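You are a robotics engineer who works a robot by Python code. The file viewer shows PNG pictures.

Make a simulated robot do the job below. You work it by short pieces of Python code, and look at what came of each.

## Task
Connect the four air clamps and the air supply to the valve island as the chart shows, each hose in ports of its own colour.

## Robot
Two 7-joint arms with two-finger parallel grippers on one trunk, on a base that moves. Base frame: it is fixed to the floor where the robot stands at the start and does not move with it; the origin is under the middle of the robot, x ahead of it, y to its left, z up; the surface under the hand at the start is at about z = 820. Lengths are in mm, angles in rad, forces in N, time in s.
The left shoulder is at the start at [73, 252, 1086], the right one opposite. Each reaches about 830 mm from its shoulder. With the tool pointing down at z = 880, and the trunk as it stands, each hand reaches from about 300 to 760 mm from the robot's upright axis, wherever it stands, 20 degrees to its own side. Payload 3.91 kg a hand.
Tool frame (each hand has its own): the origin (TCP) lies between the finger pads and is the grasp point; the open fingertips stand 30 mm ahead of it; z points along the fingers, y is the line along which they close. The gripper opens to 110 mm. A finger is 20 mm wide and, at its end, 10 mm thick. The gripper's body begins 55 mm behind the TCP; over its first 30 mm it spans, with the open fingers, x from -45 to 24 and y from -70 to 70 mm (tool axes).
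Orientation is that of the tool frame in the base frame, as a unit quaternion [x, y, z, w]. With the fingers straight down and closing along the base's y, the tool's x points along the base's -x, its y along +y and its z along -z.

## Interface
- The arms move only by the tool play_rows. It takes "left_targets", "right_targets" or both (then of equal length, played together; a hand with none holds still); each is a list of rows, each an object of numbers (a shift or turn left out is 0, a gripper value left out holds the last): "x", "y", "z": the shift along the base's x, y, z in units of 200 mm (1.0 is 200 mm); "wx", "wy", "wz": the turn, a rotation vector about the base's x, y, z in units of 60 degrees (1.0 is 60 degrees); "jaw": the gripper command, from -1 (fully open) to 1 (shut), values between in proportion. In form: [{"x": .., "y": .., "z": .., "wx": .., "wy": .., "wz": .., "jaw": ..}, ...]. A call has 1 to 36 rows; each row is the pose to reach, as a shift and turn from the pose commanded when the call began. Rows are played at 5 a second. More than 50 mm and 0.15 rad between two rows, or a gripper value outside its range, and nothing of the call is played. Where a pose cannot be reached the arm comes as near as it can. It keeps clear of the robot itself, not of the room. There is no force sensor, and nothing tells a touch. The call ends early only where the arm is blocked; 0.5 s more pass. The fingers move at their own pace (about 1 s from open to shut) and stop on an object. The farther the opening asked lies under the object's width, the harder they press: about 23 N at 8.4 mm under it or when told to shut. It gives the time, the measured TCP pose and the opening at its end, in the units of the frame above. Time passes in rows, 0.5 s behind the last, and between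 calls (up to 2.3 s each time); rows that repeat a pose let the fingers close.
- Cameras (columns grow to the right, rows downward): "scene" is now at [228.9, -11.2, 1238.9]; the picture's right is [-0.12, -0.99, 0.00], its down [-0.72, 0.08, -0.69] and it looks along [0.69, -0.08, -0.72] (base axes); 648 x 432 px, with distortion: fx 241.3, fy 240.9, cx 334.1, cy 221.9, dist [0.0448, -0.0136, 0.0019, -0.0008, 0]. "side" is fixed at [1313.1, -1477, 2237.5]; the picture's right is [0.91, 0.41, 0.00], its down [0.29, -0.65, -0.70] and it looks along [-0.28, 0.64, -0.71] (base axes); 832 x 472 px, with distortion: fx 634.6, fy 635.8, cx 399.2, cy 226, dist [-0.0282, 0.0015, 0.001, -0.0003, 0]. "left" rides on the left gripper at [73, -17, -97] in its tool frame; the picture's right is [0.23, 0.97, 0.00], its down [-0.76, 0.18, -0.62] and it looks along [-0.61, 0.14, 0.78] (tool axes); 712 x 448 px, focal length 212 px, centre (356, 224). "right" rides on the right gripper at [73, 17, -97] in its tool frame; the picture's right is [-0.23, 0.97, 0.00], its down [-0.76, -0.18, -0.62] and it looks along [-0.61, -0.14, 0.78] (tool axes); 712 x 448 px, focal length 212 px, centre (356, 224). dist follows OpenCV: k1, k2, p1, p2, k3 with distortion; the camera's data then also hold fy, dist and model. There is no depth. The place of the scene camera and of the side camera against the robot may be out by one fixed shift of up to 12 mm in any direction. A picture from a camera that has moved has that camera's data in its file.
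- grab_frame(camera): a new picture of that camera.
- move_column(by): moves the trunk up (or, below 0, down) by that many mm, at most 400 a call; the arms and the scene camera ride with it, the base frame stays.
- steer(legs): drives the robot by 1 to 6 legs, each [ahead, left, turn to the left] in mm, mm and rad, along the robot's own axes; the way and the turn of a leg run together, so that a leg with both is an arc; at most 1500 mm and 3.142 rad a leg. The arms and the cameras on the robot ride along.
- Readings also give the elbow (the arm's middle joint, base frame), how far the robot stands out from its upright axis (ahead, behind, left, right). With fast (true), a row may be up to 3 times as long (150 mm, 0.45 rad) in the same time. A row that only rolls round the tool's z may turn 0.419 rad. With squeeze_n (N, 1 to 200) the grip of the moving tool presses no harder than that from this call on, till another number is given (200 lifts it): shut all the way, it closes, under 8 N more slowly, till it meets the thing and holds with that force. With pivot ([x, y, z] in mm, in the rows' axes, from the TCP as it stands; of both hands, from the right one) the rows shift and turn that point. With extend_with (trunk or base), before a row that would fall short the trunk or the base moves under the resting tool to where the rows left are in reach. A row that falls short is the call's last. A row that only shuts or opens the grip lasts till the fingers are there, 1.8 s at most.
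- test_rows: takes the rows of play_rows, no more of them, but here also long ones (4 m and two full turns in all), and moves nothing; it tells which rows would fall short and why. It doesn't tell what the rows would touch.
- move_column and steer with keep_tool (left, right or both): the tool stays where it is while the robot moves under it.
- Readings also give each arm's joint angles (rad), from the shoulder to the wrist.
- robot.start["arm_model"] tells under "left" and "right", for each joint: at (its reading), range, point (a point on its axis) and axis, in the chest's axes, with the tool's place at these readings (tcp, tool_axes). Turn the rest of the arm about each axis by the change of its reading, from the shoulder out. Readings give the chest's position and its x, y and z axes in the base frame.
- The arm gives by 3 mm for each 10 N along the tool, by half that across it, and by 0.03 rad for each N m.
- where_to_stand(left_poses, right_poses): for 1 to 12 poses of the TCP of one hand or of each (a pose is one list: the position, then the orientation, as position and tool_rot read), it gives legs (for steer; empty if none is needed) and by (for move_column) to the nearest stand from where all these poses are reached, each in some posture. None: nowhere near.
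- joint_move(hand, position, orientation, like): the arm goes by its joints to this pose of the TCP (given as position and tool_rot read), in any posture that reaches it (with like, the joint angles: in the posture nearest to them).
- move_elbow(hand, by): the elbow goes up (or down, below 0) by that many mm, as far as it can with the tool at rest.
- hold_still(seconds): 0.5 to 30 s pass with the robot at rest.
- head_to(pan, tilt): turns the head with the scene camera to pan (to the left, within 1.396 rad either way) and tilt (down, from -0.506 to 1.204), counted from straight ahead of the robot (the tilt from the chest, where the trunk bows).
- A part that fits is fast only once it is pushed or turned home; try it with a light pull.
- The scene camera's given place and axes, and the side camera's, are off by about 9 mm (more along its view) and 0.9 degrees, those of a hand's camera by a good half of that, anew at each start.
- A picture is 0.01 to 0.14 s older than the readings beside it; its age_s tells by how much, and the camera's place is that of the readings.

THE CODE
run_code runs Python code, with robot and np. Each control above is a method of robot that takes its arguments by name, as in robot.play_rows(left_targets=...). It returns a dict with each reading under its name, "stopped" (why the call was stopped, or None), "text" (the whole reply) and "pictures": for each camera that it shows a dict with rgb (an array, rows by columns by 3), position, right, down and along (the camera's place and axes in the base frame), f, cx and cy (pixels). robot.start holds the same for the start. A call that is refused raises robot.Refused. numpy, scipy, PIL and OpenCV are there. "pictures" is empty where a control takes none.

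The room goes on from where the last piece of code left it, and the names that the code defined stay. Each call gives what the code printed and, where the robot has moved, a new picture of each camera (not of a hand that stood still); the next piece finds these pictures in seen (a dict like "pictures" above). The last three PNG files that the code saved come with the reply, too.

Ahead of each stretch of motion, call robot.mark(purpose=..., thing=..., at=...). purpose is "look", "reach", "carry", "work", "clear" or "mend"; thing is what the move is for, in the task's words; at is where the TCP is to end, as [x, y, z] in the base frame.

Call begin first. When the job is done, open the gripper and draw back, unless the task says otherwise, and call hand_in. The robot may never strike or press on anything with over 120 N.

Request:
begin()

```text
The code runs in /workdir/runs/start0.
clock: 0.0
left_position: [498.6, 149.3, 1105.4]
left_tool_rot: [0.0, 1.0, -0.001, 0.0]
left_finger_gap: 109.7
left_joint angles: [2.346, 0.531, -1.262, 1.621, 1.819, -1.979, 1.176]
left_elbow: [364.1, 396.5, 1166.2]
right_position: [376.1, -213.4, 1124.4]
right_tool_rot: [0.0, 1.0, 0.001, 0.001]
right_finger_gap: 110.1
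right_joint angles: [2.405, 0.82, -1.147, 2.063, -1.045, 2.011, -1.737]
right_elbow: [305.7, -477.3, 1170.0]
trunk travel left (down, up): [-350.0, 164.0]
robot x, y, heading: [0.4, 0.6, 0.004]
stands out: [547.0, 306.0, 470.0, 551.0]
chest position: [55.6, -0.6, 1095.3]
chest axes: [[0.8595, 0.0, -0.5112], [0.0, 1.0, 0.0], [0.5112, 0.0, 0.8595]]
head pan, tilt: [-0.115, 0.805]
at 0 s; pictures: scene, right, left, side
```

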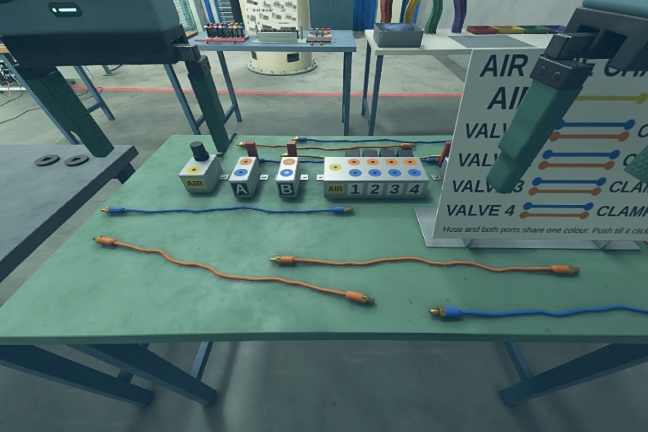

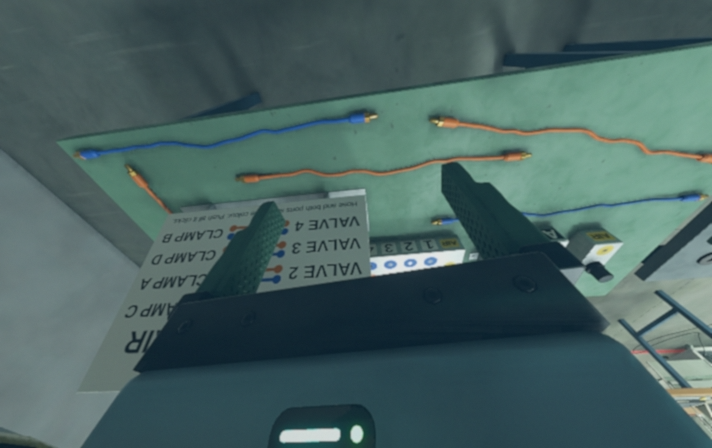

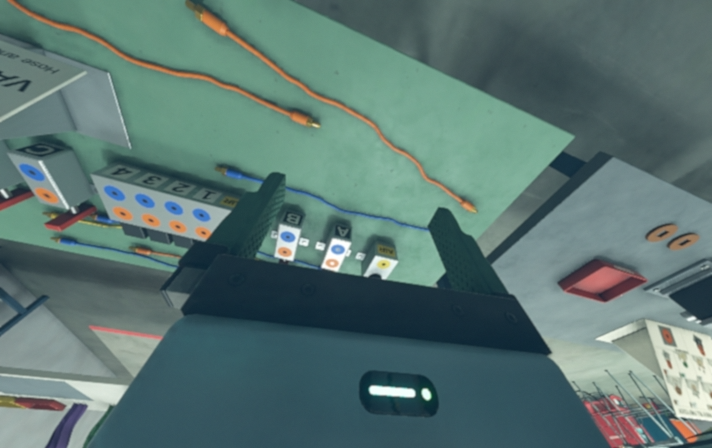

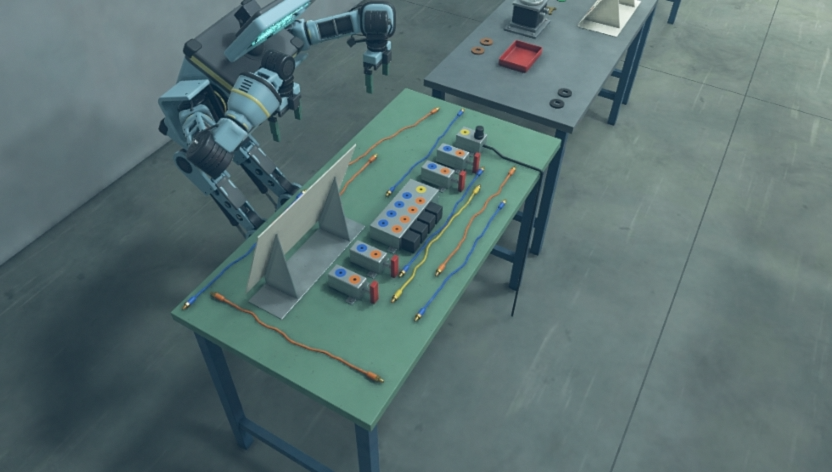

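```python
import numpy as np, cv2, os
from PIL import Image
print(os.getcwd())
S=robot.start
print(S.keys())
for k,v in S['pictures'].items():
    print(k,{a:(b if a!='rgb' else b.shape) for a,b in v.items()})
print(S['arm_model'])
def save(img,name,crop=None,s=3):
    im=Image.fromarray(img)
    if crop: im=im.crop(crop)
    im=im.resize((int(im.width*s),int(im.height*s)),Image.LANCZOS)
    im.save(name)
P=S['pictures']
save(P['scene']['rgb'],'a.png',(60,30,648,340),3)
save(P['right']['rgb'],'b.png',(40,80,712,400),2.5)
save(P['side']['rgb'],'c.png',(160,70,580,440),3.5)
```

```text
/workdir/runs/start0
dict_keys(['stopped', 'text', 'clock', 'left_position', 'left_tool_rot', 'left_finger_gap', 'left_joint angles', 'left_elbow', 'right_position', 'right_tool_rot', 'right_finger_gap', 'right_joint angles', 'right_elbow', 'trunk travel left (down, up)', 'robot x, y, heading', 'stands out', 'chest position', 'chest axes', 'head pan, tilt', 'pictures', 'arm_model'])
scene {'position': array([ 228.9,  -11.2, 1238.9]), 'right': array([-0.1151, -0.9933,  0.    ]), 'down': array([-0.7152,  0.0829, -0.694 ]), 'along': array([ 0.6893, -0.0799, -0.72  ]), 'f': 241.3, 'cx': 334.1, 'cy': 221.9, 'fy': 240.9, 'dist': array([ 0.0448, -0.0136,  0.0019, -0.0008,  0.    ]), 'model': 'radial', 'age_s': 0.051, 'rgb': (432, 648, 3)}
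right {'position': array([ 303.5, -196.2, 1220.5]), 'right': array([ 2.259e-01,  9.742e-01, -4.000e-04]), 'down': array([ 0.7615, -0.1764,  0.6237]), 'along': array([ 0.6075, -0.1412, -0.7816]), 'f': 211.7, 'cx': 356.0, 'cy': 224.0, 'age_s': 0.049, 'rgb': (448, 712, 3)}
left {'position': array([ 425.3,  132.2, 1202.9]), 'right': array([-2.268e-01,  9.740e-01,  1.000e-04]), 'down': array([0.7623, 0.1774, 0.6225]), 'along': array([ 0.6063,  0.1412, -0.7826]), 'f': 211.7, 'cx': 356.0, 'cy': 224.0, 'age_s': 0.044, 'rgb': (448, 712, 3)}
side {'position': array([ 1313.1, -1477. ,  2237.5]), 'right': array([0.914 , 0.4057, 0.    ]), 'down': array([ 0.2895, -0.6521, -0.7006]), 'along': array([-0.2843,  0.6404, -0.7135]), 'f': 634.6, 'cx': 399.2, 'cy': 226.0, 'fy': 635.8, 'dist': array([-0.0282,  0.0015,  0.001 , -0.0003,  0.    ]), 'model': 'radial', 'age_s': 0.044, 'rgb': (472, 832, 3)}
{'left': {'at': [2.34485, 0.52971, -1.2617, 1.62141, 1.81811, -1.97973, 1.17565], 'range': [[-1.15192, 2.96706], [-0.40143, 2.56563], [-2.56563, 2.56563], [0.03491, 2.51327], [-2.86234, 2.86234], [-2.00713, 2.00713], [-3.00197, 3.00197]], 'point': [[20.0, 182.0, 0.0], [20.0, 252.0, 0.0], [81.6, 302.5, 60.2], [229.3, 395.5, 217.4], [257.8, 326.2, 287.7], [278.7, 149.4, 396.9], [306.8, 149.3, 349.6]], 'axis': [[0.0, -1.0, 0.0], [-0.6991, 0.0, 0.715], [-0.617, -0.5053, -0.6033], [0.7759, -0.2626, -0.5737], [-0.1001, 0.8465, -0.5229], [-0.7938, -0.3848, -0.4709], [-0.5105, 0.001, 0.8599]], 'slides': [False, False, False, False, False, False, False], 'tcp': [375.7, 149.2, 233.6], 'tool_axes': [[-0.8599, 0.0001, -0.5105], [0.0006, 1.0, -0.0008], [0.5105, -0.001, -0.8599]]}, 'right': {'at': [2.40489, 0.82118, -1.14668, 2.06211, -1.04545, 2.00992, -1.73573], 'range': [[-1.15192, 2.96706], [-0.40143, 2.56563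], [-2.56563, 2.56563], [0.03491, 2.51327], [-2.86234, 2.86234], [-2.00713, 2.00713], [-3.00197, 3.00197]], 'point': [[20.0, -182.0, 0.0], [20.0, -252.0, 0.0], [65.7, -325.1, 50.4], [176.7, -476.9, 191.1], [182.0, -399.7, 258.7], [163.3, -213.2, 350.9], [191.4, -213.2, 303.6]], 'axis': [[0.0, -1.0, 0.0], [0.7407, 0.0, -0.6718], [0.4578, -0.7319, 0.5047], [-0.8774, -0.2804, 0.3892], [-0.0896, 0.8929, 0.4412], [-0.8477, 0.1642, -0.5044], [0.5113, -0.0002, -0.8594]], 'slides': [False, False, False, False, False, False, False], 'tcp': [260.4, -213.3, 187.6], 'tool_axes': [[-0.8594, -0.0001, -0.5113], [0.0001, 1.0, -0.0002], [0.5113, -0.0002, -0.8594]]}}
at 0 s; pictures: a.png, b.png, c.png
```

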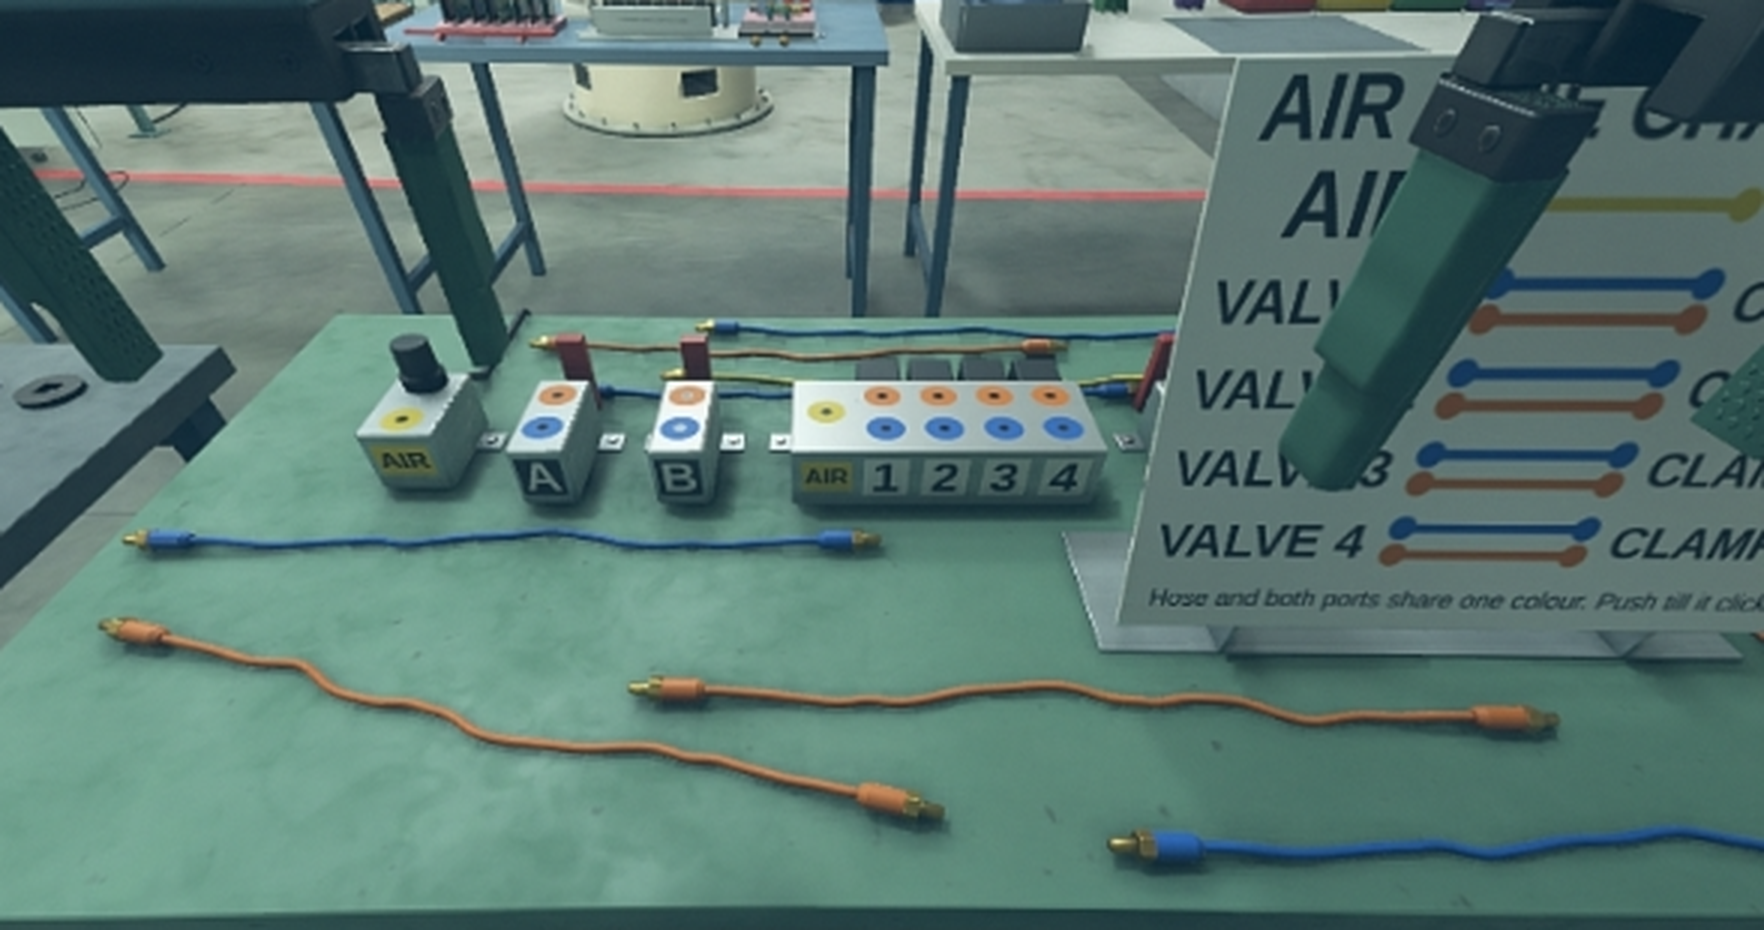

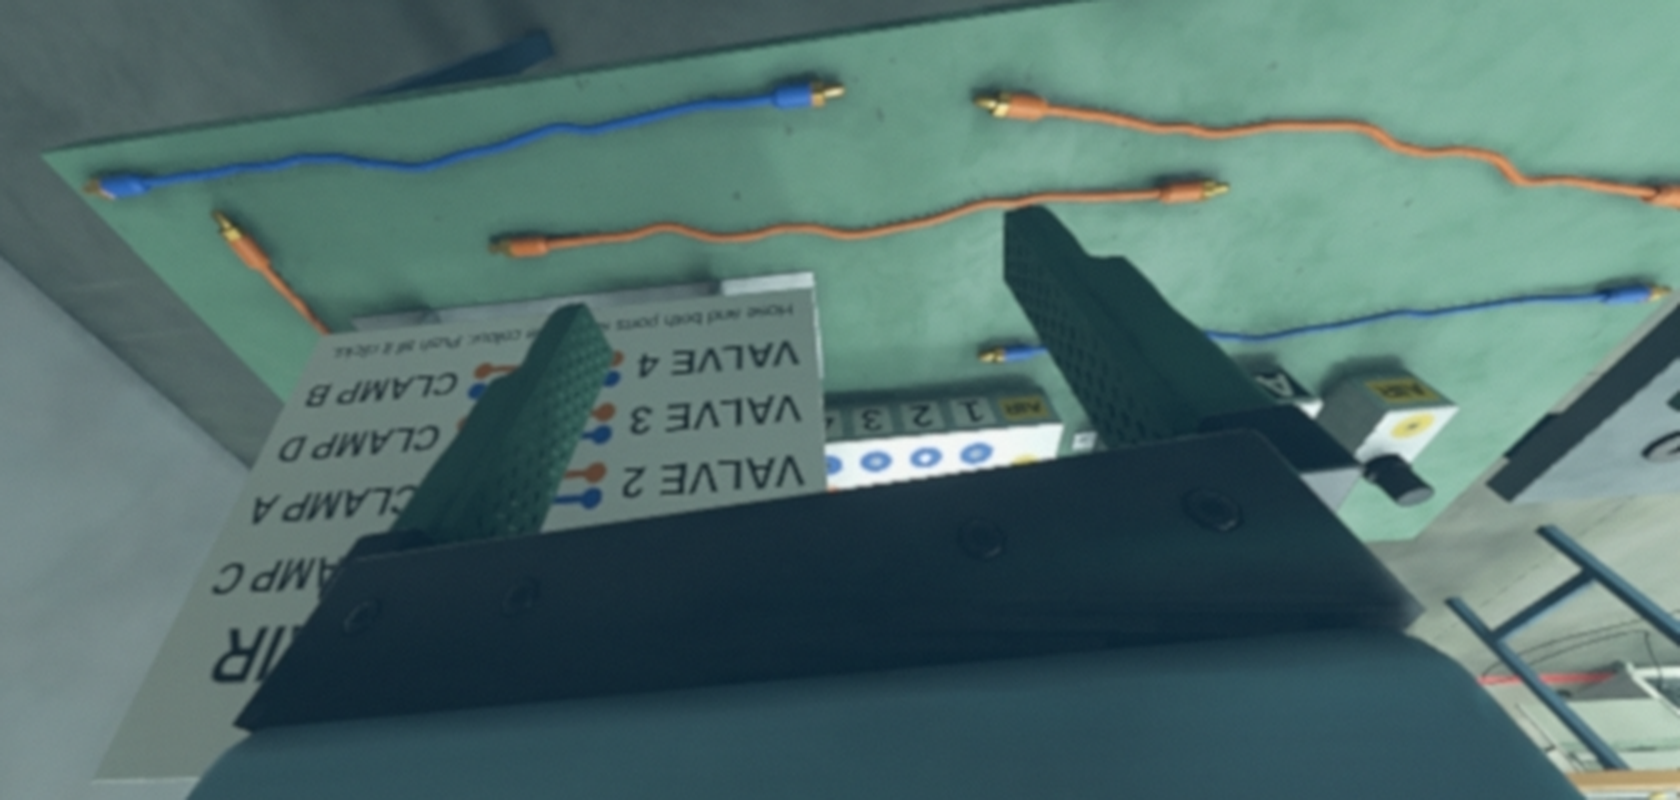

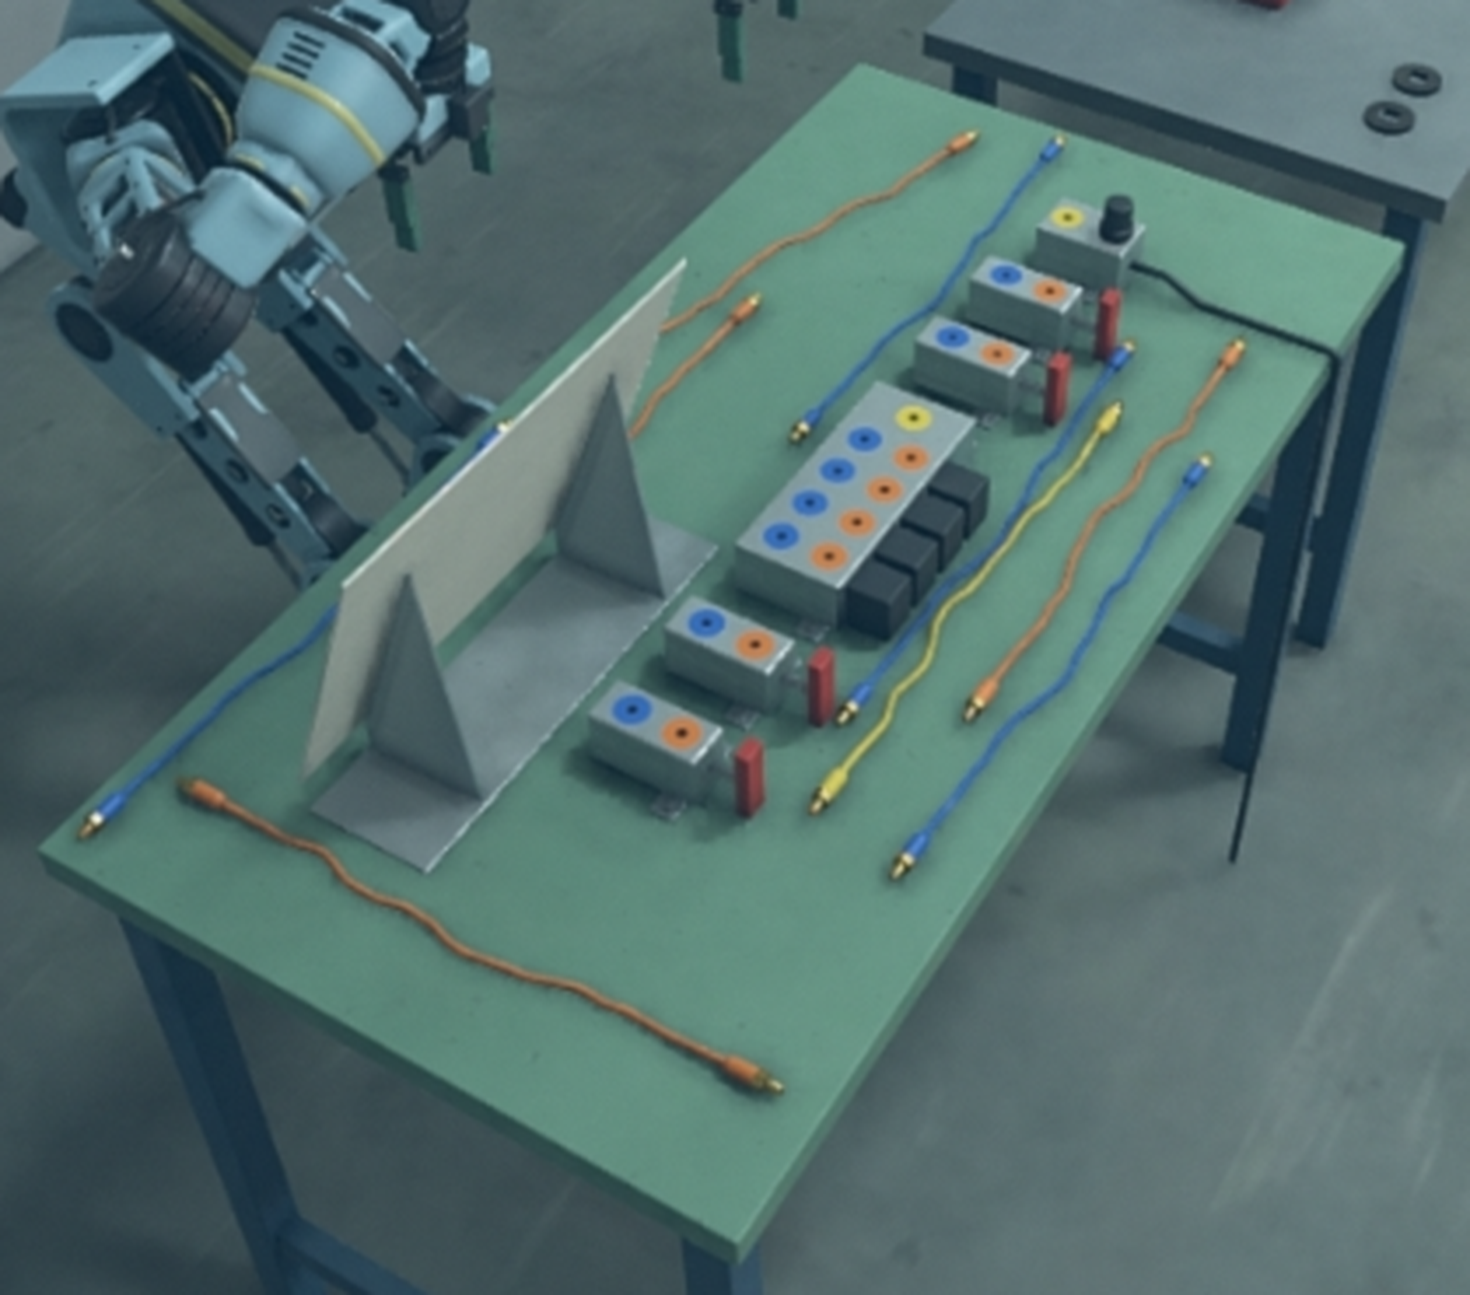

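```python
from scipy.spatial.transform import Rotation as Rot
np.set_printoptions(precision=1,suppress=True,linewidth=160)
def camR(c): return np.stack([c['right'],c['down'],c['along']],1)
def Kd(c):
    K=np.array([[c['f'],0,c['cx']],[0,c.get('fy',c['f']),c['cy']],[0,0,1.]])
    return K,np.array(c.get('dist',np.zeros(5)),float)
def ray(c,uv):
    K,d=Kd(c)
    n=cv2.undistortPoints(np.array([[uv]],float),K,d)[0,0]
    v=camR(c)@np.array([n[0],n[1],1.]); return np.array(c['position'],float),v/np.linalg.norm(v)
def onz(c,uv,z):
    o,v=ray(c,uv); return o+v*(z-o[2])/v[2]
def proj(c,X):
    K,d=Kd(c); X=np.atleast_2d(np.array(X,float))
    Y=(X-c['position'])@camR(c)
    return cv2.projectPoints(Y,np.zeros(3),np.zeros(3),K,d)[0][:,0]
def tri(obs):
    A=np.zeros((3,3));b=np.zeros(3);rs=[]
    for c,uv in obs:
        o,v=ray(c,uv);M=np.eye(3)-np.outer(v,v);A+=M;b+=M@o;rs.append((o,M))
    X=np.linalg.solve(A,b); return X,[round(float(np.linalg.norm(M@(X-o))),1) for o,M in rs]
sc=P['scene'];sd=P['side'];L=P['left'];Rr=P['right']
A_=lambda u,v:(60+(u+.5)/3-.5,30+(v+.5)/3-.5)
C_=lambda u,v:(160+(u+.5)/3.5-.5,70+(v+.5)/3.5-.5)
pts={'air':((402,419),(1067,217)),'Ab':((542,427),(1005,274)),'Ao':((557,395),(1049,291)),'Bb':((679,428),(952,337)),'Bo':((687,395),(997,354)),
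'Vair':((826,411),(913,418)),'1b':((885,428),(864,439)),'1o':((882,395),(910,458)),'4b':((1063,428),(781,536)),'4o':((1049,395),(828,556)),
'chartTL':((1236,58),(685,260)),'tabFL':((337,316),(1403,246)),'baseBL':((1063,534),(718,549)),'bl1tipL':((124,539),(1062,137)),'bl1tipR':((880,540),(794,438))}
for k,(a,b) in pts.items():
    print(k,*tri([(sc,A_(*a)),(sd,C_(*b))]))
for k,uv in {'t1':(862,64),'t2':(1403,246),'t3':(741,1247),'t4':(40,850),'base1':(718,549),'base2':(428,870),'base3':(311,806)}.items():
    print(k,onz(sd,C_(*uv),820))
save(P['left']['rgb'],'a.png',(0,0,600,320),3)
```

```text
air [791.7 275.5 878.3] [9.1, 9.1]
Ab [768.8 159.8 879.1] [7.1, 7.1]
Ao [817.1 153.4 879.1] [7.6, 7.6]
Bb [757.5  47.2 879. ] [5.1, 5.1]
Bo [805.8  40.6 880.4] [5.5, 5.5]
Vair [768.6 -78.4 881.3] [3.0, 3.0]
1b [ 738.9 -124.4  881.4] [1.4, 1.4]
1o [ 787.  -130.7  882.6] [2.3, 2.3]
4b [ 722.1 -271.3  883.4] [2.0, 2.0]
4o [ 769.8 -276.3  884.5] [0.5, 0.5]
chartTL [ 643.4 -265.3 1153.6] [0.2, 0.2]
tabFL [1104.7  449.7  821.4] [12.2, 12.2]
baseBL [ 652.4 -259.6  827.3] [3.2, 3.2]
bl1tipL [717.2 477.4 828.7] [12.1, 12.1]
bl1tipR [ 656.7 -105.7  832.6] [2.6, 2.6]
t1 [460.2 510.4 820. ]
t2 [1105.3  431.2  820. ]
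t3 [ 959.2 -844.1  820. ]
t4 [ 306.5 -767.3  820. ]
base1 [ 650.8 -250.4  820. ]
base2 [ 597.8 -658.5  820. ]
base3 [ 478.7 -642.6  820. ]
at 0 s; pictures: a.png
```

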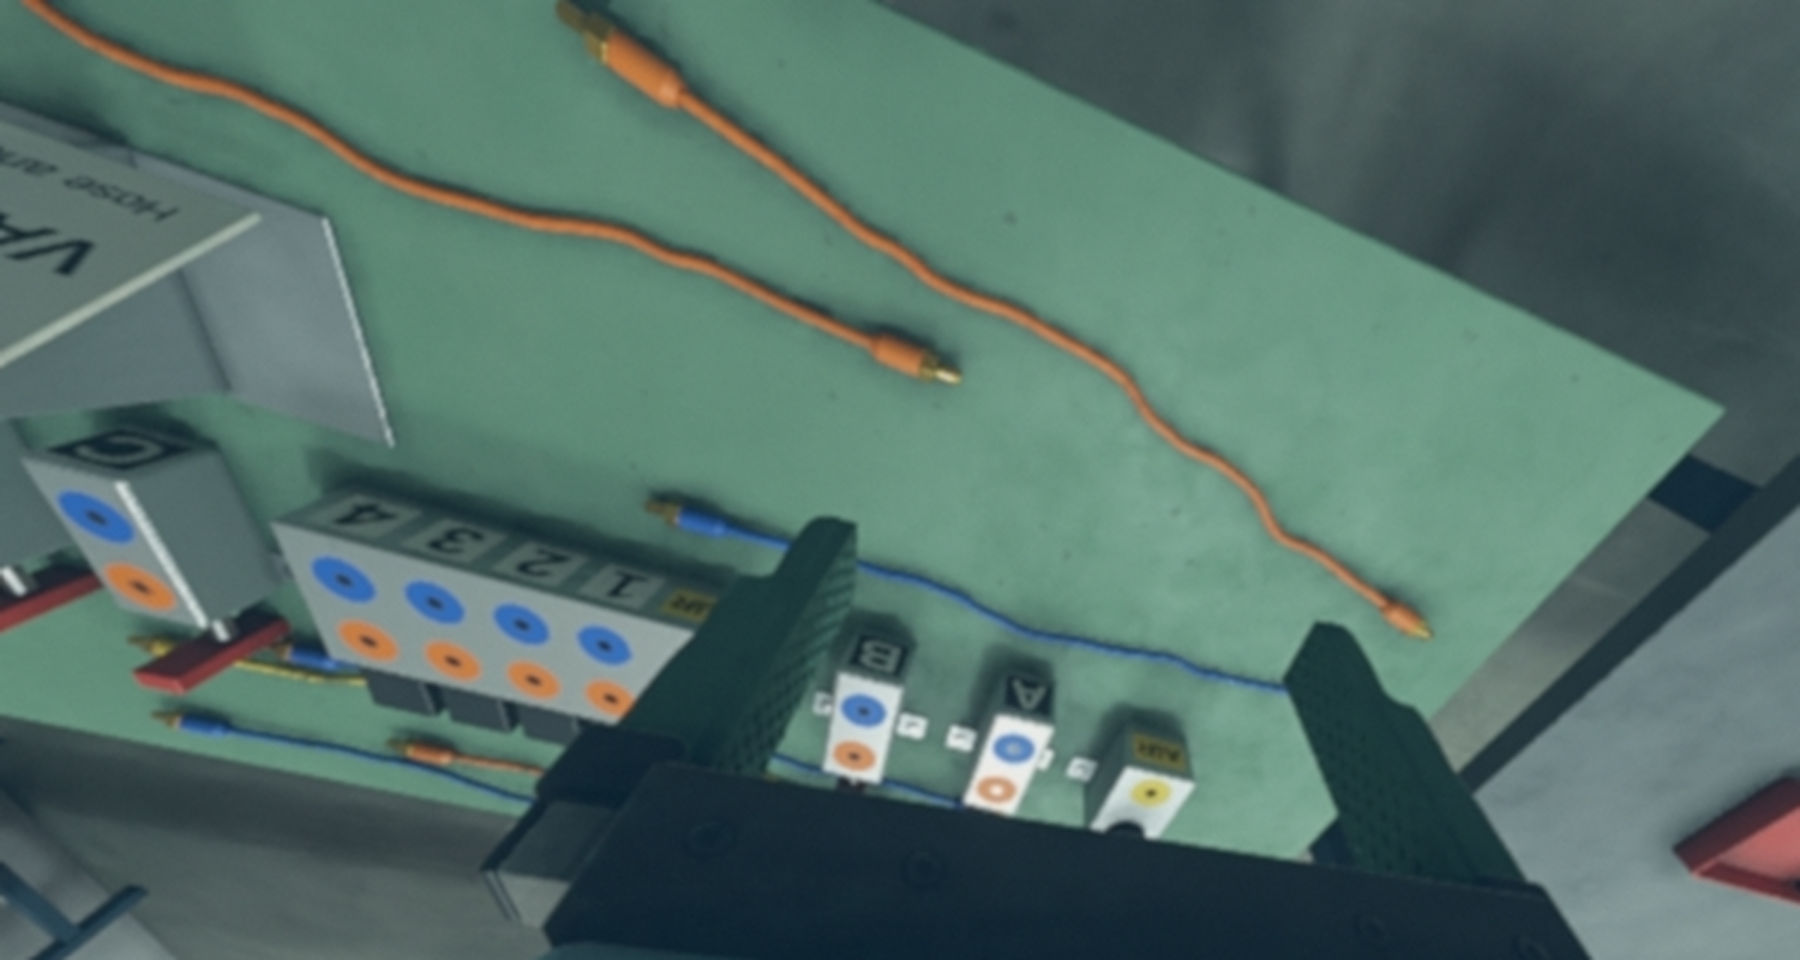

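```python
lib=r'''
import numpy as np, cv2
from PIL import Image
from scipy.spatial.transform import Rotation as Rot
from scipy.optimize import least_squares
from scipy.ndimage import map_coordinates
def sample(c,X):
    sh=X.shape[:-1]; uv=proj(c,X.reshape(-1,3))
    img=c['rgb'].astype(float)
    out=np.stack([map_coordinates(img[...,k],[uv[:,1],uv[:,0]],order=1,cval=0) for k in range(3)],-1)
    return out.reshape(sh+(3,))
def topview(c,x0,x1,y0,y1,z,res=1.0):
    xs=np.arange(x1,x0,-res); ys=np.arange(y1,y0,-res)
    X=np.stack(np.broadcast_arrays(xs[:,None],ys[None,:],np.array(float(z))),-1)
    Y=(X.reshape(-1,3)-c['position'])@camR(c)
    K,d=Kd(c); zz=np.maximum(Y[:,2],1e-3); a=Y[:,0]/zz; b=Y[:,1]/zz; r2=np.minimum(a*a+b*b,4)
    k=1+d[0]*r2+d[1]*r2*r2
    u=K[0,0]*(a*k+2*d[2]*a*b+d[3]*(r2+2*a*a))+K[0,2]; v=K[1,1]*(b*k+d[2]*(r2+2*b*b)+2*d[3]*a*b)+K[1,2]
    return cv2.remap(c['rgb'],u.reshape(X.shape[:2]).astype(np.float32),v.reshape(X.shape[:2]).astype(np.float32),cv2.INTER_CUBIC)
def chroma(rgb,col):
    r,g,b=rgb[...,0],rgb[...,1],rgb[...,2]
    if col=='b': return b-r
    if col=='o': return r-b
    return (r+g)/2-b
def ringfit(c,X0,col,R0=16.,tol=7.,n=48):
    X=np.array(X0,float); an=np.linspace(0,2*np.pi,n,endpoint=False)
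    D=np.stack([np.cos(an),np.sin(an),0*an],1); R=R0
    for it in range(4):
        w=tol if it<2 else min(tol,5.)
        rs=np.arange(R-w,R+w+.01,.25)
        s=sample(c,X+D[:,None,:]*rs[None,:,None]); f=chroma(s,col)
        hi=np.percentile(f[:,:4].mean(1),70); lo=np.median(f[:,-4:].mean(1))
        if hi-lo<15: return None
        E=[]
        for i in range(n):
            a=f[i,:6].max(); b=f[i,-6:].min()
            if a<lo+.6*(hi-lo) or b>lo+.35*(hi-lo) or b<lo-.5*(hi-lo): continue
            m=(a+b)/2; j0=int(np.argmax(f[i,:6])); js=np.where(f[i,j0:]<m)[0]
            if not len(js): continue
            j=js[0]+j0
            r=rs[j-1]+.25*(f[i,j-1]-m)/(f[i,j-1]-f[i,j]); E.append(X[:2]+D[i,:2]*r)
        if len(E)<n*.4: return None
        E=np.array(E)
        o=least_squares(lambda p:np.linalg.norm(E-p[:2],axis=1)-p[2],[X[0],X[1],R],loss='cauchy',f_scale=.5)
        X[:2]=o.x[:2]; R=float(np.clip(o.x[2],R0-3,R0+3))
    return dict(X=X,R=o.x[2],n=len(E)/n,rms=float(np.median(abs(o.fun))),uv=proj(c,X)[0])
'''
open('lib1.py','w').write(lib); exec(lib)
def avg(name,n=4):
    fs=[robot.grab_frame(camera=name)['pictures'][name] for i in range(n)]
    c=dict(fs[-1]); c['rgb']=np.mean([f['rgb'] for f in fs],0).round().astype(np.uint8); return c
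F0={k:avg(k) for k in ['scene','side','left','right']}
for k in F0: print(k,F0[k]['position'],F0[k]['along']*1000)
ims=[topview(F0[k],600,950,-620,360,880,1.0) for k in F0]
Image.fromarray(np.vstack(ims)).save('a.png')
ims=[topview(F0[k],280,1130,-880,540,829,1.0) for k in ['scene','side']]
Image.fromarray(ims[0]).save('b.png');Image.fromarray(ims[1]).save('c.png')
```

```text
scene [ 228.9  -11.2 1238.9] [ 689.3  -79.9 -720. ]
side [ 1313.1 -1477.   2237.5] [-284.3  640.4 -713.5]
left [ 425.3  132.2 1202.9] [ 606.3  141.2 -782.6]
right [ 303.5 -196.2 1220.5] [ 607.5 -141.2 -781.6]
at 0 s; pictures: a.png, b.png, c.png
```

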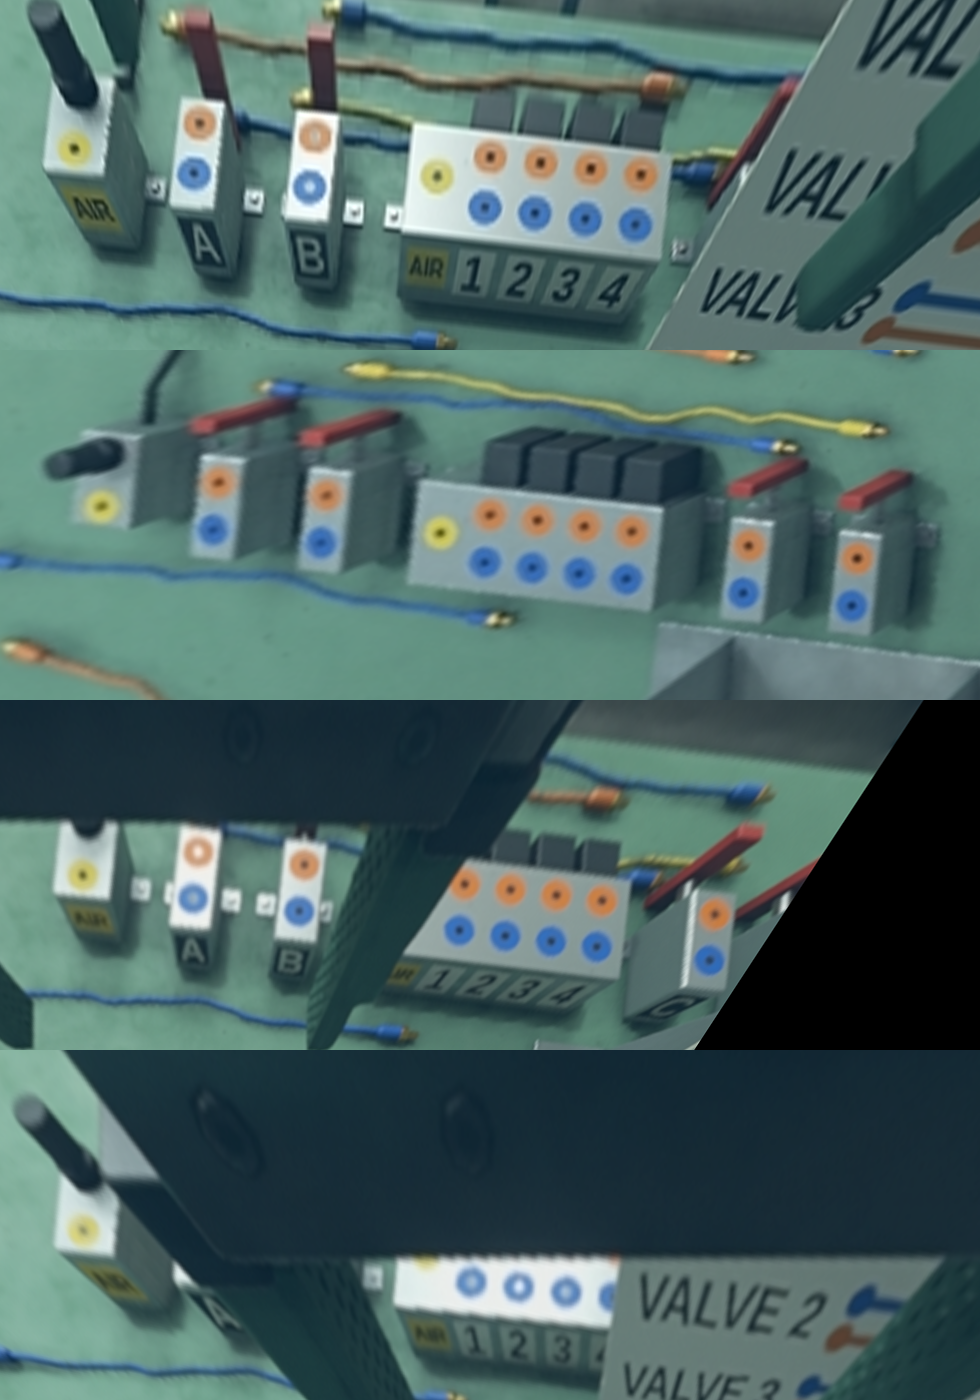

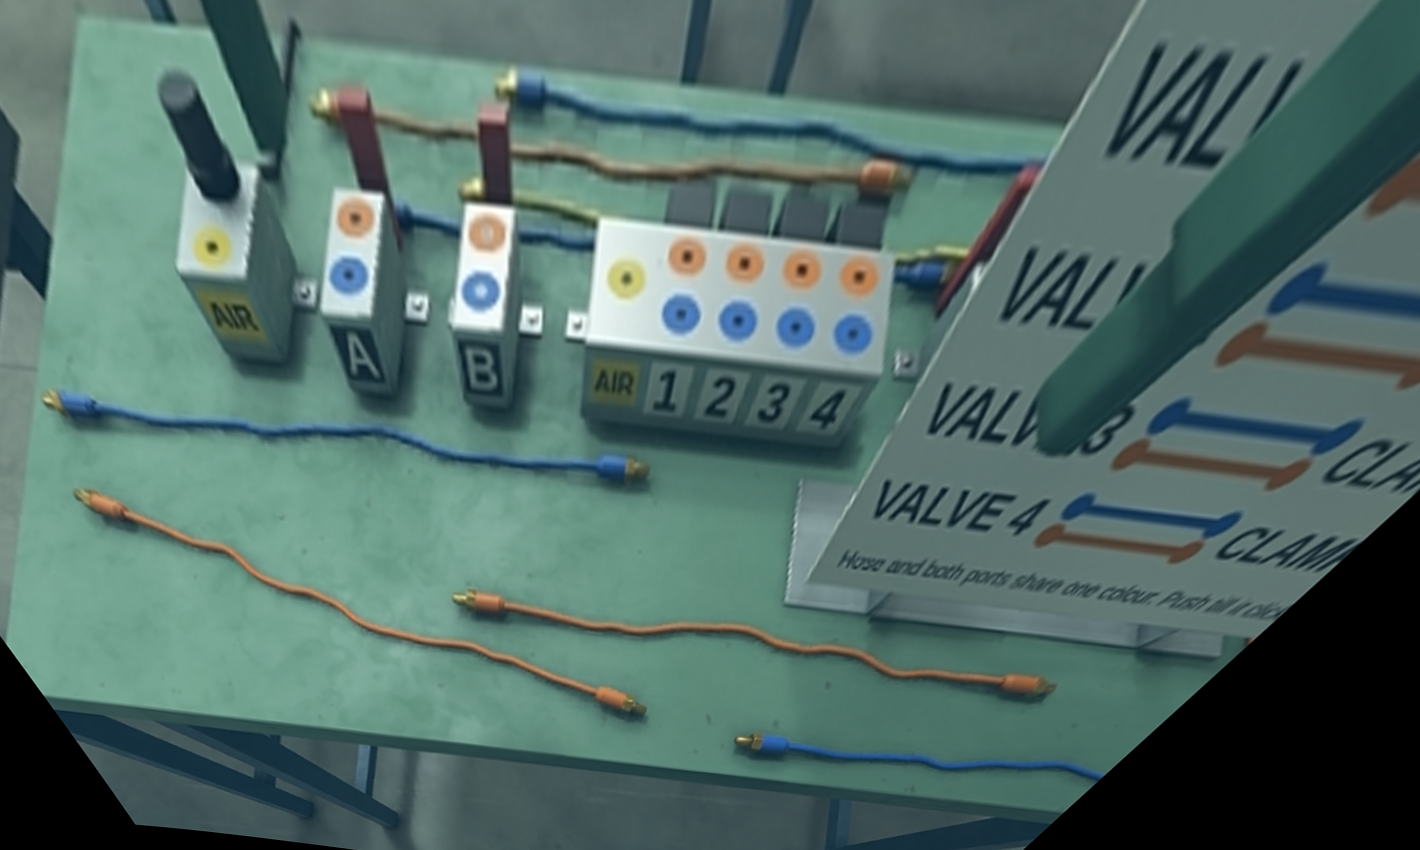

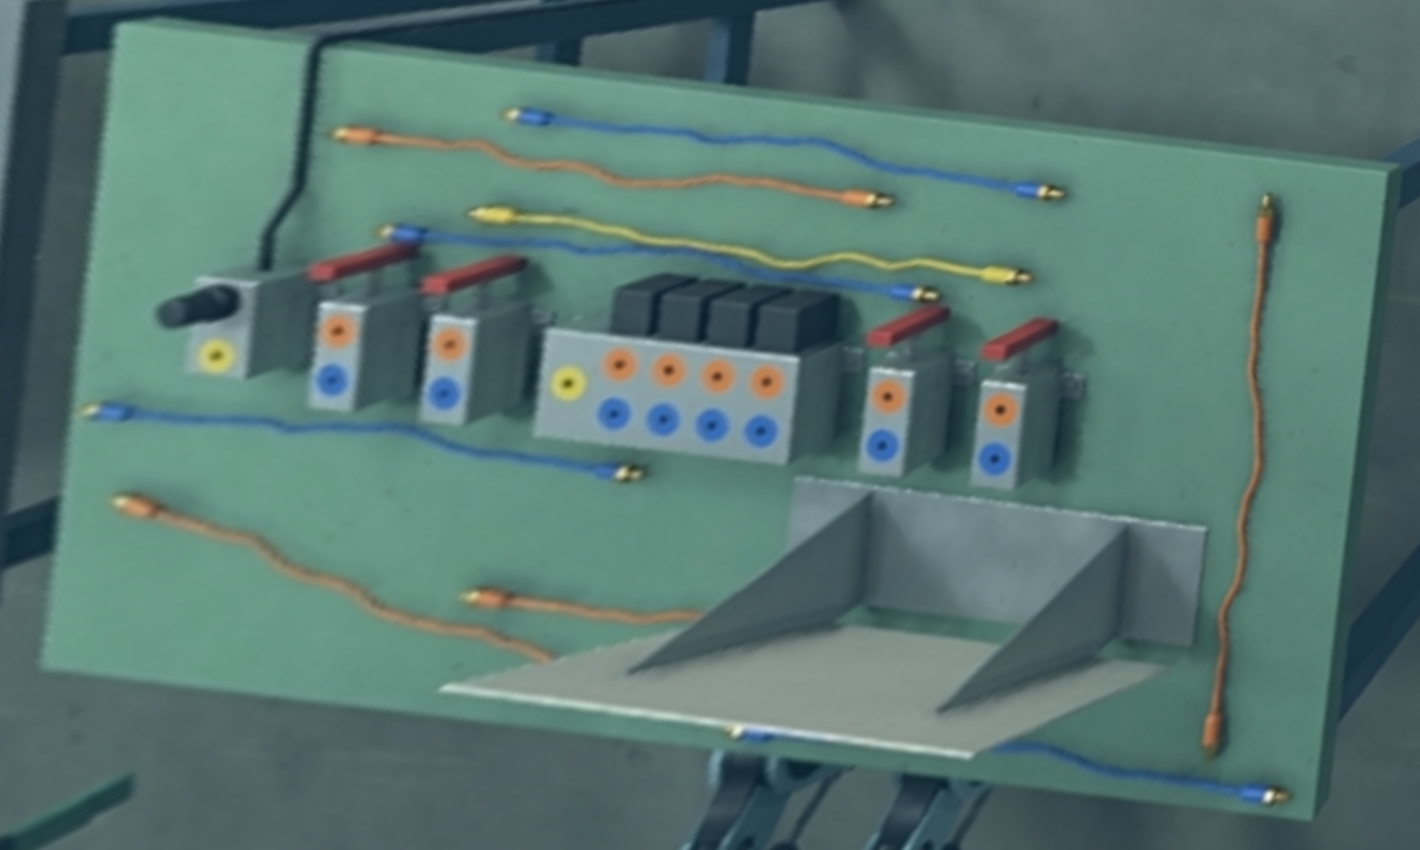

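```python
names=['air','Ab','Ao','Bb','Bo','Vair','1b','1o','2b','2o','3b','3o','4b','4o','Cb','Co','Db','Do']
colof=lambda n:'y' if n.endswith('air') else n[-1]
g={'scene':dict(air=(74,149),Ab=(193,173),Ao=(199,123),Bb=(309,186),Bo=(315,135),Vair=(437,176),**{'1b':(485,207),'1o':(490,157),'2b':(535,213),'2o':(541,162),'3b':(585,219),'3o':(591,169),'4b':(635,225),'4o':(641,174)}),
'side':dict(air=(102,506),Ab=(213,530),Ao=(218,482),Bb=(321,543),Bo=(326,495),Vair=(441,533),Cb=(743,593),Co=(749,546),Db=(851,606),Do=(857,558),**{'1b':(485,562),'1o':(490,515),'2b':(532,568),'2o':(538,520),'3b':(579,573),'3o':(585,526),'4b':(626,579),'4o':(632,531)}),
'left':dict(air=(83,875),Ab=(193,898),Ao=(198,851),Bb=(299,911),Bo=(304,864),Cb=(709,961),Co=(714,914),**{'1b':(459,930),'1o':(465,884),'2b':(505,936),'2o':(510,890),'3b':(551,941),'3o':(556,895),'4b':(597,947),'4o':(602,900)}),
'right':dict(air=(84,1229),**{'1b':(471,1282),'2b':(519,1287),'3b':(566,1292)})}
OBS=[] # (camname, cam, point, uv, sigma)
for k in g:
    for n,(u,v) in g[k].items():
        r=ringfit(F0[k],[950-v%350,360-u,880],colof(n))
        if r is None: print(k,n,'fail'); continue
        print(k,n,r['X'],round(r['R'],1),round(r['n'],2),round(r['rms'],2))
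        OBS.append((k,F0[k],n,r['uv'],.25))
```

```text
scene air [801.4 286.  880. ] 16.8 1.0 0.28
scene Ab [776.7 166.3 880. ] 16.6 1.0 0.27
scene Ao [827.1 160.7 880. ] 16.7 1.0 0.32
scene Bb [763.2  50.8 880. ] 16.6 1.0 0.36
scene Bo [813.8  45.5 880. ] 17.1 0.98 0.2
scene Vair [774.1 -76.8 880. ] 16.6 1.0 0.28
scene 1b [ 743.  -124.4  880. ] 16.6 1.0 0.31
scene 1o [ 793.3 -130.   880. ] 16.6 1.0 0.24
scene 2b [ 737.1 -174.5  880. ] 16.6 1.0 0.3
scene 2o [ 787.5 -180.4  880. ] 16.8 1.0 0.22
scene 3b [ 731.2 -224.8  880. ] 16.7 1.0 0.29
scene 3o [ 781.6 -230.4  880. ] 16.8 1.0 0.29
scene 4b [ 725.4 -275.1  880. ] 16.7 1.0 0.29
scene 4o [ 775.6 -280.6  880. ] 16.9 1.0 0.25
side air [794.  258.6 880. ] 15.6 1.0 0.21
side Ab [770.6 147.4 880. ] 15.6 1.0 0.21
side Ao [817.7 141.8 880. ] 15.8 1.0 0.25
side Bb [757.7  39.3 880. ] 15.6 1.0 0.18
side Bo [805.   34.2 880. ] 15.6 1.0 0.22
side Vair [767.5 -80.3 880. ] 15.6 1.0 0.18
side Cb [ 707.5 -383.1  880. ] 15.4 1.0 0.13
side Co [ 754.7 -388.6  880. ] 15.6 1.0 0.1
side Db [ 694.6 -491.1  880. ] 15.5 1.0 0.11
side Do [ 741.9 -496.8  880. ] 15.6 1.0 0.13
side 1b [ 738.1 -124.4  880. ] 15.5 1.0 0.21
side 1o [ 785.5 -129.9  880. ] 15.6 1.0 0.19
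side 2b [ 732.5 -171.6  880. ] 15.6 1.0 0.19
side 2o [ 780.  -177.1  880. ] 15.6 1.0 0.16
side 3b [ 727.1 -218.9  880. ] 15.6 1.0 0.19
side 3o [ 774.3 -224.4  880. ] 15.6 1.0 0.15
side 4b [ 721.3 -266.   880. ] 15.6 1.0 0.23
side 4o [ 768.8 -271.5  880. ] 15.6 1.0 0.13
left air [775.1 277.7 880. ] 14.5 1.0 0.18
left Ab [752.  167.4 880. ] 14.5 1.0 0.2
left Ao [798.6 162.2 880. ] 15.2 1.0 0.2
left Bb [739.1  61.2 880. ] 14.3 1.0 0.07
left Bo [785.7  55.9 880. ] 14.7 1.0 0.12
left Cb [ 690.1 -348.9  880. ] 14.9 1.0 0.13
left Co [ 735.9 -354.3  880. ] 15.0 1.0 0.28
left 1b [720.1 -98.9 880. ] 14.8 1.0 0.07
left 1o [ 766.2 -104.4  880. ] 15.0 1.0 0.18
left 2b [ 714.5 -144.8  880. ] 14.8 1.0 0.09
left 2o [ 760.7 -150.1  880. ] 15.0 1.0 0.2
left 3b [ 709.  -190.6  880. ] 14.8 1.0 0.07
left 3o [ 755.1 -195.8  880. ] 15.1 1.0 0.21
left 4b [ 703.6 -236.2  880. ] 14.9 1.0 0.13
left 4o [ 749.5 -241.5  880. ] 15.0 1.0 0.16
right air [769.7 277.1 880. ] 15.5 1.0 0.26
right 1b [ 718.3 -111.   880. ] 15.2 1.0 0.23
right 2b [ 713.5 -158.4  880. ] 15.2 1.0 0.22
right 3b [ 708.3 -205.7  880. ] 15.0 1.0 0.28
at 0 s; pictures: none, as the robot has not moved
```

```python
lib2=r'''
def fix(c,k,cal=None):
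    p=(CAL if cal is None else cal)[k]; R=camR(c)
    U,_,Vt=np.linalg.svd(R); R=U@Vt
    d=dict(c); d['position']=np.array(c['position'])+R@p[:3]
    R2=R@Rot.from_rotvec(p[3:6]).as_matrix()
    d['right'],d['down'],d['along']=R2.T; return d
def fproj(c,X):
    Y=(np.atleast_2d(X)-c['position'])@camR(c); K,d=Kd(c)
    a=Y[:,0]/Y[:,2]; b=Y[:,1]/Y[:,2]; r2=a*a+b*b; k=1+d[0]*r2+d[1]*r2*r2
    return np.stack([K[0,0]*(a*k+2*d[2]*a*b+d[3]*(r2+2*a*a))+K[0,2],K[1,1]*(b*k+d[2]*(r2+2*b*b)+2*d[3]*a*b)+K[1,2]],1)
'''
open('lib2.py','w').write(lib2); exec(lib2)
# crops around plugs & corners for accurate picks
def tile(c,uvs,h=16,s=8,ncol=8,marks=True):
    T=[]
    for uv in uvs:
        M=np.array([[s,0,-(uv[0]-h)*s],[0,s,-(uv[1]-h)*s]],float)
        t=cv2.warpAffine(c['rgb'],M,(2*h*s,2*h*s),flags=cv2.INTER_CUBIC)
        if marks: cv2.drawMarker(t,(h*s,h*s),(255,0,0),cv2.MARKER_CROSS,12,1)
        T.append(t)
    while len(T)%ncol: T.append(0*T[0])
    return np.vstack([np.hstack(T[i:i+ncol]) for i in range(0,len(T),ncol)])
tv=lambda k,u,v,z=829:proj(F0[k],[1130-v,540-u,z])[0]
B_=lambda u,v:(40+(u+.5)/2.5-.5,80+(v+.5)/2.5-.5)
L_=lambda u,v:((u+.5)/3-.5,(v+.5)/3-.5)
ex={'B1L':dict(scene=tv('scene',77,404),side=tv('side',113,412),right=B_(1627,296)),
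'B1R':dict(scene=tv('scene',611,466),side=tv('side',601,470),left=L_(703,520),right=B_(1018,354)),
'O1L':dict(scene=tv('scene',107,505),side=tv('side',143,508),left=L_(1402,615)),
'O1R':dict(scene=tv('scene',611,699),left=L_(642,66),right=B_(1028,107)),
'O2L':dict(scene=tv('scene',489,603),side=tv('side',492,599),left=L_(900,354),right=B_(1183,191)),
'O2R':dict(scene=tv('scene',1020,684),right=B_(531,247)),
'B2L':dict(scene=tv('scene',774,744),right=B_(793,96)),
'B2R':dict(side=tv('side',1254,794),right=B_(125,187)),
'O3N':dict(side=tv('side',1213,726),right=B_(252,254)),
'O4R':dict(scene=tv('scene',877,176),side=tv('side',858,199),left=L_(432,754)),
'B4R':dict(side=tv('side',1029,190),left=L_(203,724)),
'B4L':dict(scene=tv('scene',532,90),side=tv('side',535,117)),
'tNL':dict(side=C_(862,64),left=L_(1724,408)),
'tNR':dict(side=C_(40,850),right=B_(42,156)),
'tFL':dict(side=C_(1403,246),scene=A_(337,316)),
'cTL':dict(side=C_(685,260),scene=A_(1236,58)),
'cbBL':dict(side=C_(718,549),scene=A_(1063,534),left=L_(392,444)),
'cbFL':dict(scene=A_(1100,649),left=L_(326,219),right=B_(812,273)),
'cBL':dict(scene=A_(1118,624),left=L_(260,216),right=B_(812,288)),
}
for n in ex:
    for k,uv in ex[n].items(): OBS.append((k,F0[k],n,np.array(uv),.7))
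cams=['scene','side','left','right']
def bundle(OBS,zpri={},CAL0=None,verbose=True):
    pn=sorted({o[2] for o in OBS}); 
    X0={n:tri([(o[1],o[3]) for o in OBS if o[2]==n])[0] if sum(o[2]==n for o in OBS)>1 else [onz(o[1],o[3],880) for o in OBS if o[2]==n][0] for n in pn}
    grp={}
    for o in OBS: grp.setdefault(id(o[1]),[]).append(o)
    x0=np.r_[np.zeros(24),880,829,820,np.concatenate([X0[n] for n in pn])]
    def un(x): return {k:x[6*i:6*i+6] for i,k in enumerate(cams)},{n:x[27+3*i:30+3*i] for i,n in enumerate(pn)}
    def f(x):
        cal,X=un(x); r=[]
        for gq in grp.values():
            c=fix(gq[0][1],gq[0][0],cal)
            r.append(((fproj(c,np.array([X[o[2]] for o in gq]))-np.array([o[3] for o in gq]))/np.array([o[4] for o in gq])[:,None]).ravel())
        for k in cams:
            s=[8,8,12] if k in('scene','side') else [3,3,4]
            r.append(cal[k][:3]/s); r.append(cal[k][3:]/np.radians(.6 if k in('scene','side') else .35))
        for n in pn:
            if n in names: r.append([(X[n][2]-x[24])/.2])
            elif n[0] in 'BOY' : r.append([(X[n][2]-x[25])/1.])
            elif n[0]=='t': r.append([(X[n][2]-x[26])/1.])
        r.append([(x[25]-x[26]-9)/1.5,(x[26]-820)/6])
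        return np.concatenate(r)
    o=least_squares(f,x0,x_scale='jac',loss='soft_l1')
    cal,X=un(o.x); cov=np.linalg.inv(o.jac.T@o.jac); sdv=np.sqrt(np.diag(cov))
    if verbose:
        print('cost',o.cost,len(o.fun),'z',o.x[24:27],sdv[24:27])
        for k in cams: print(k,cal[k][:3],np.degrees(cal[k][3:]).round(2).tolist())
        for i,n in enumerate(pn): print(n,X[n],sdv[27+3*i:30+3*i])
    return cal,X
CAL,X=bundle(OBS)
for a,b in [('1b','4b'),('1o','4o'),('1b','1o'),('Ab','Bb'),('Cb','Db'),('Ab','Db')]:
    d=X[a]-X[b]; print(a,b,np.linalg.norm(d).round(1),np.degrees(np.arctan2(d[0],d[1])).round(2))
```

```text
cost 19.00303884041469 259 z [876.2 831.1 820.4] [3.5 3.6 3.7]
scene [-6.3 11.1 22.6] [0.19, 0.02, -0.19]
side [ 2.5  1.  -4.7] [0.23, -0.24, -0.32]
left [-2.7 -0.2 -7.8] [0.16, -0.28, -0.35]
right [ 2.3 -0.1  1. ] [-0.27, -0.53, 0.21]
1b [ 726.3 -113.2  876.2] [3.5 3.3 3.5]
1o [ 774.1 -118.5  876.2] [3.7 3.4 3.5]
2b [ 721.  -161.   876.2] [3.5 3.3 3.5]
2o [ 768.9 -166.3  876.2] [3.7 3.4 3.5]
3b [ 715.8 -208.9  876.1] [3.5 3.3 3.5]
3o [ 763.6 -214.   876.2] [3.7 3.4 3.5]
4b [ 710.5 -256.5  876.2] [3.5 3.4 3.5]
4o [ 758.3 -261.8  876.2] [3.6 3.5 3.5]
Ab [756.6 162.4 876.2] [3.9 3.9 3.5]
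Ao [804.4 157.2 876.2] [4.1 4.  3.5]
B1L [703.2 438.5 831.1] [4.5 5.6 3.7]
B1R [647.2 -62.1 831.4] [3.7 3.3 3.7]
B2L [ 386.3 -215.1  831.3] [3.1 3.2 3.8]
B2R [ 330.4 -716.   831.3] [4.  5.  3.7]
B4L [1003.7   12.9  831. ] [5.1 4.6 3.7]
B4R [ 933.  -486.1  831. ] [4.8 4.6 3.7]
Bb [744.4  53.1 876.2] [3.7 3.6 3.5]
Bo [792.4  47.9 876.2] [3.9 3.7 3.5]
Cb [ 697.5 -375.1  876.2] [3.5 3.6 3.5]
Co [ 745.2 -380.6  876.2] [3.7 3.7 3.5]
Db [ 685.5 -484.6  876.2] [3.7 3.9 3.5]
Do [ 733.2 -490.   876.2] [3.7 4.  3.5]
O1L [607.2 409.2 831.2] [4.1 5.2 3.7]
O1R [429.2 -62.3 831.3] [3.2 3.1 3.7]
O2L [518.4  53.6 830.9] [3.3 3.4 3.7]
O2R [ 444.3 -447.   831.2] [3.5 4.2 3.8]
O3N [ 398.6 -672.3  830.8] [3.9 4.8 3.7]
O4R [ 924.3 -313.3  831.2] [4.6 4.1 3.7]
Vair [755.5 -68.  876.2] [3.7 3.4 3.5]
air [778.9 275.7 876.2] [4.1 4.5 3.5]
cBL [ 522.2 -231.6  853.3] [3.2 3.4 3.9]
cTL [ 622.8 -241.2 1137.5] [3.9 3.5 3.2]
cbBL [ 642.8 -246.2  821.8] [3.6 3.5 3.9]
cbFL [ 524.9 -230.5  823.5] [3.3 3.4 4.1]
tFL [1092.   450.1  820. ] [6.  6.6 3.8]
tNL [440.3 521.9 820.3] [4.3 6.1 3.8]
tNR [ 298.5 -768.1  820.3] [4.2 5.3 3.7]
1b 4b 144.2 6.29
1o 4o 144.2 6.3
1b 1o 48.1 -83.62
Ab Bb 110.1 6.35
Cb Db 110.1 6.28
Ab Db 650.9 6.27
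at 0 s; pictures: none, as the robot has not moved
```

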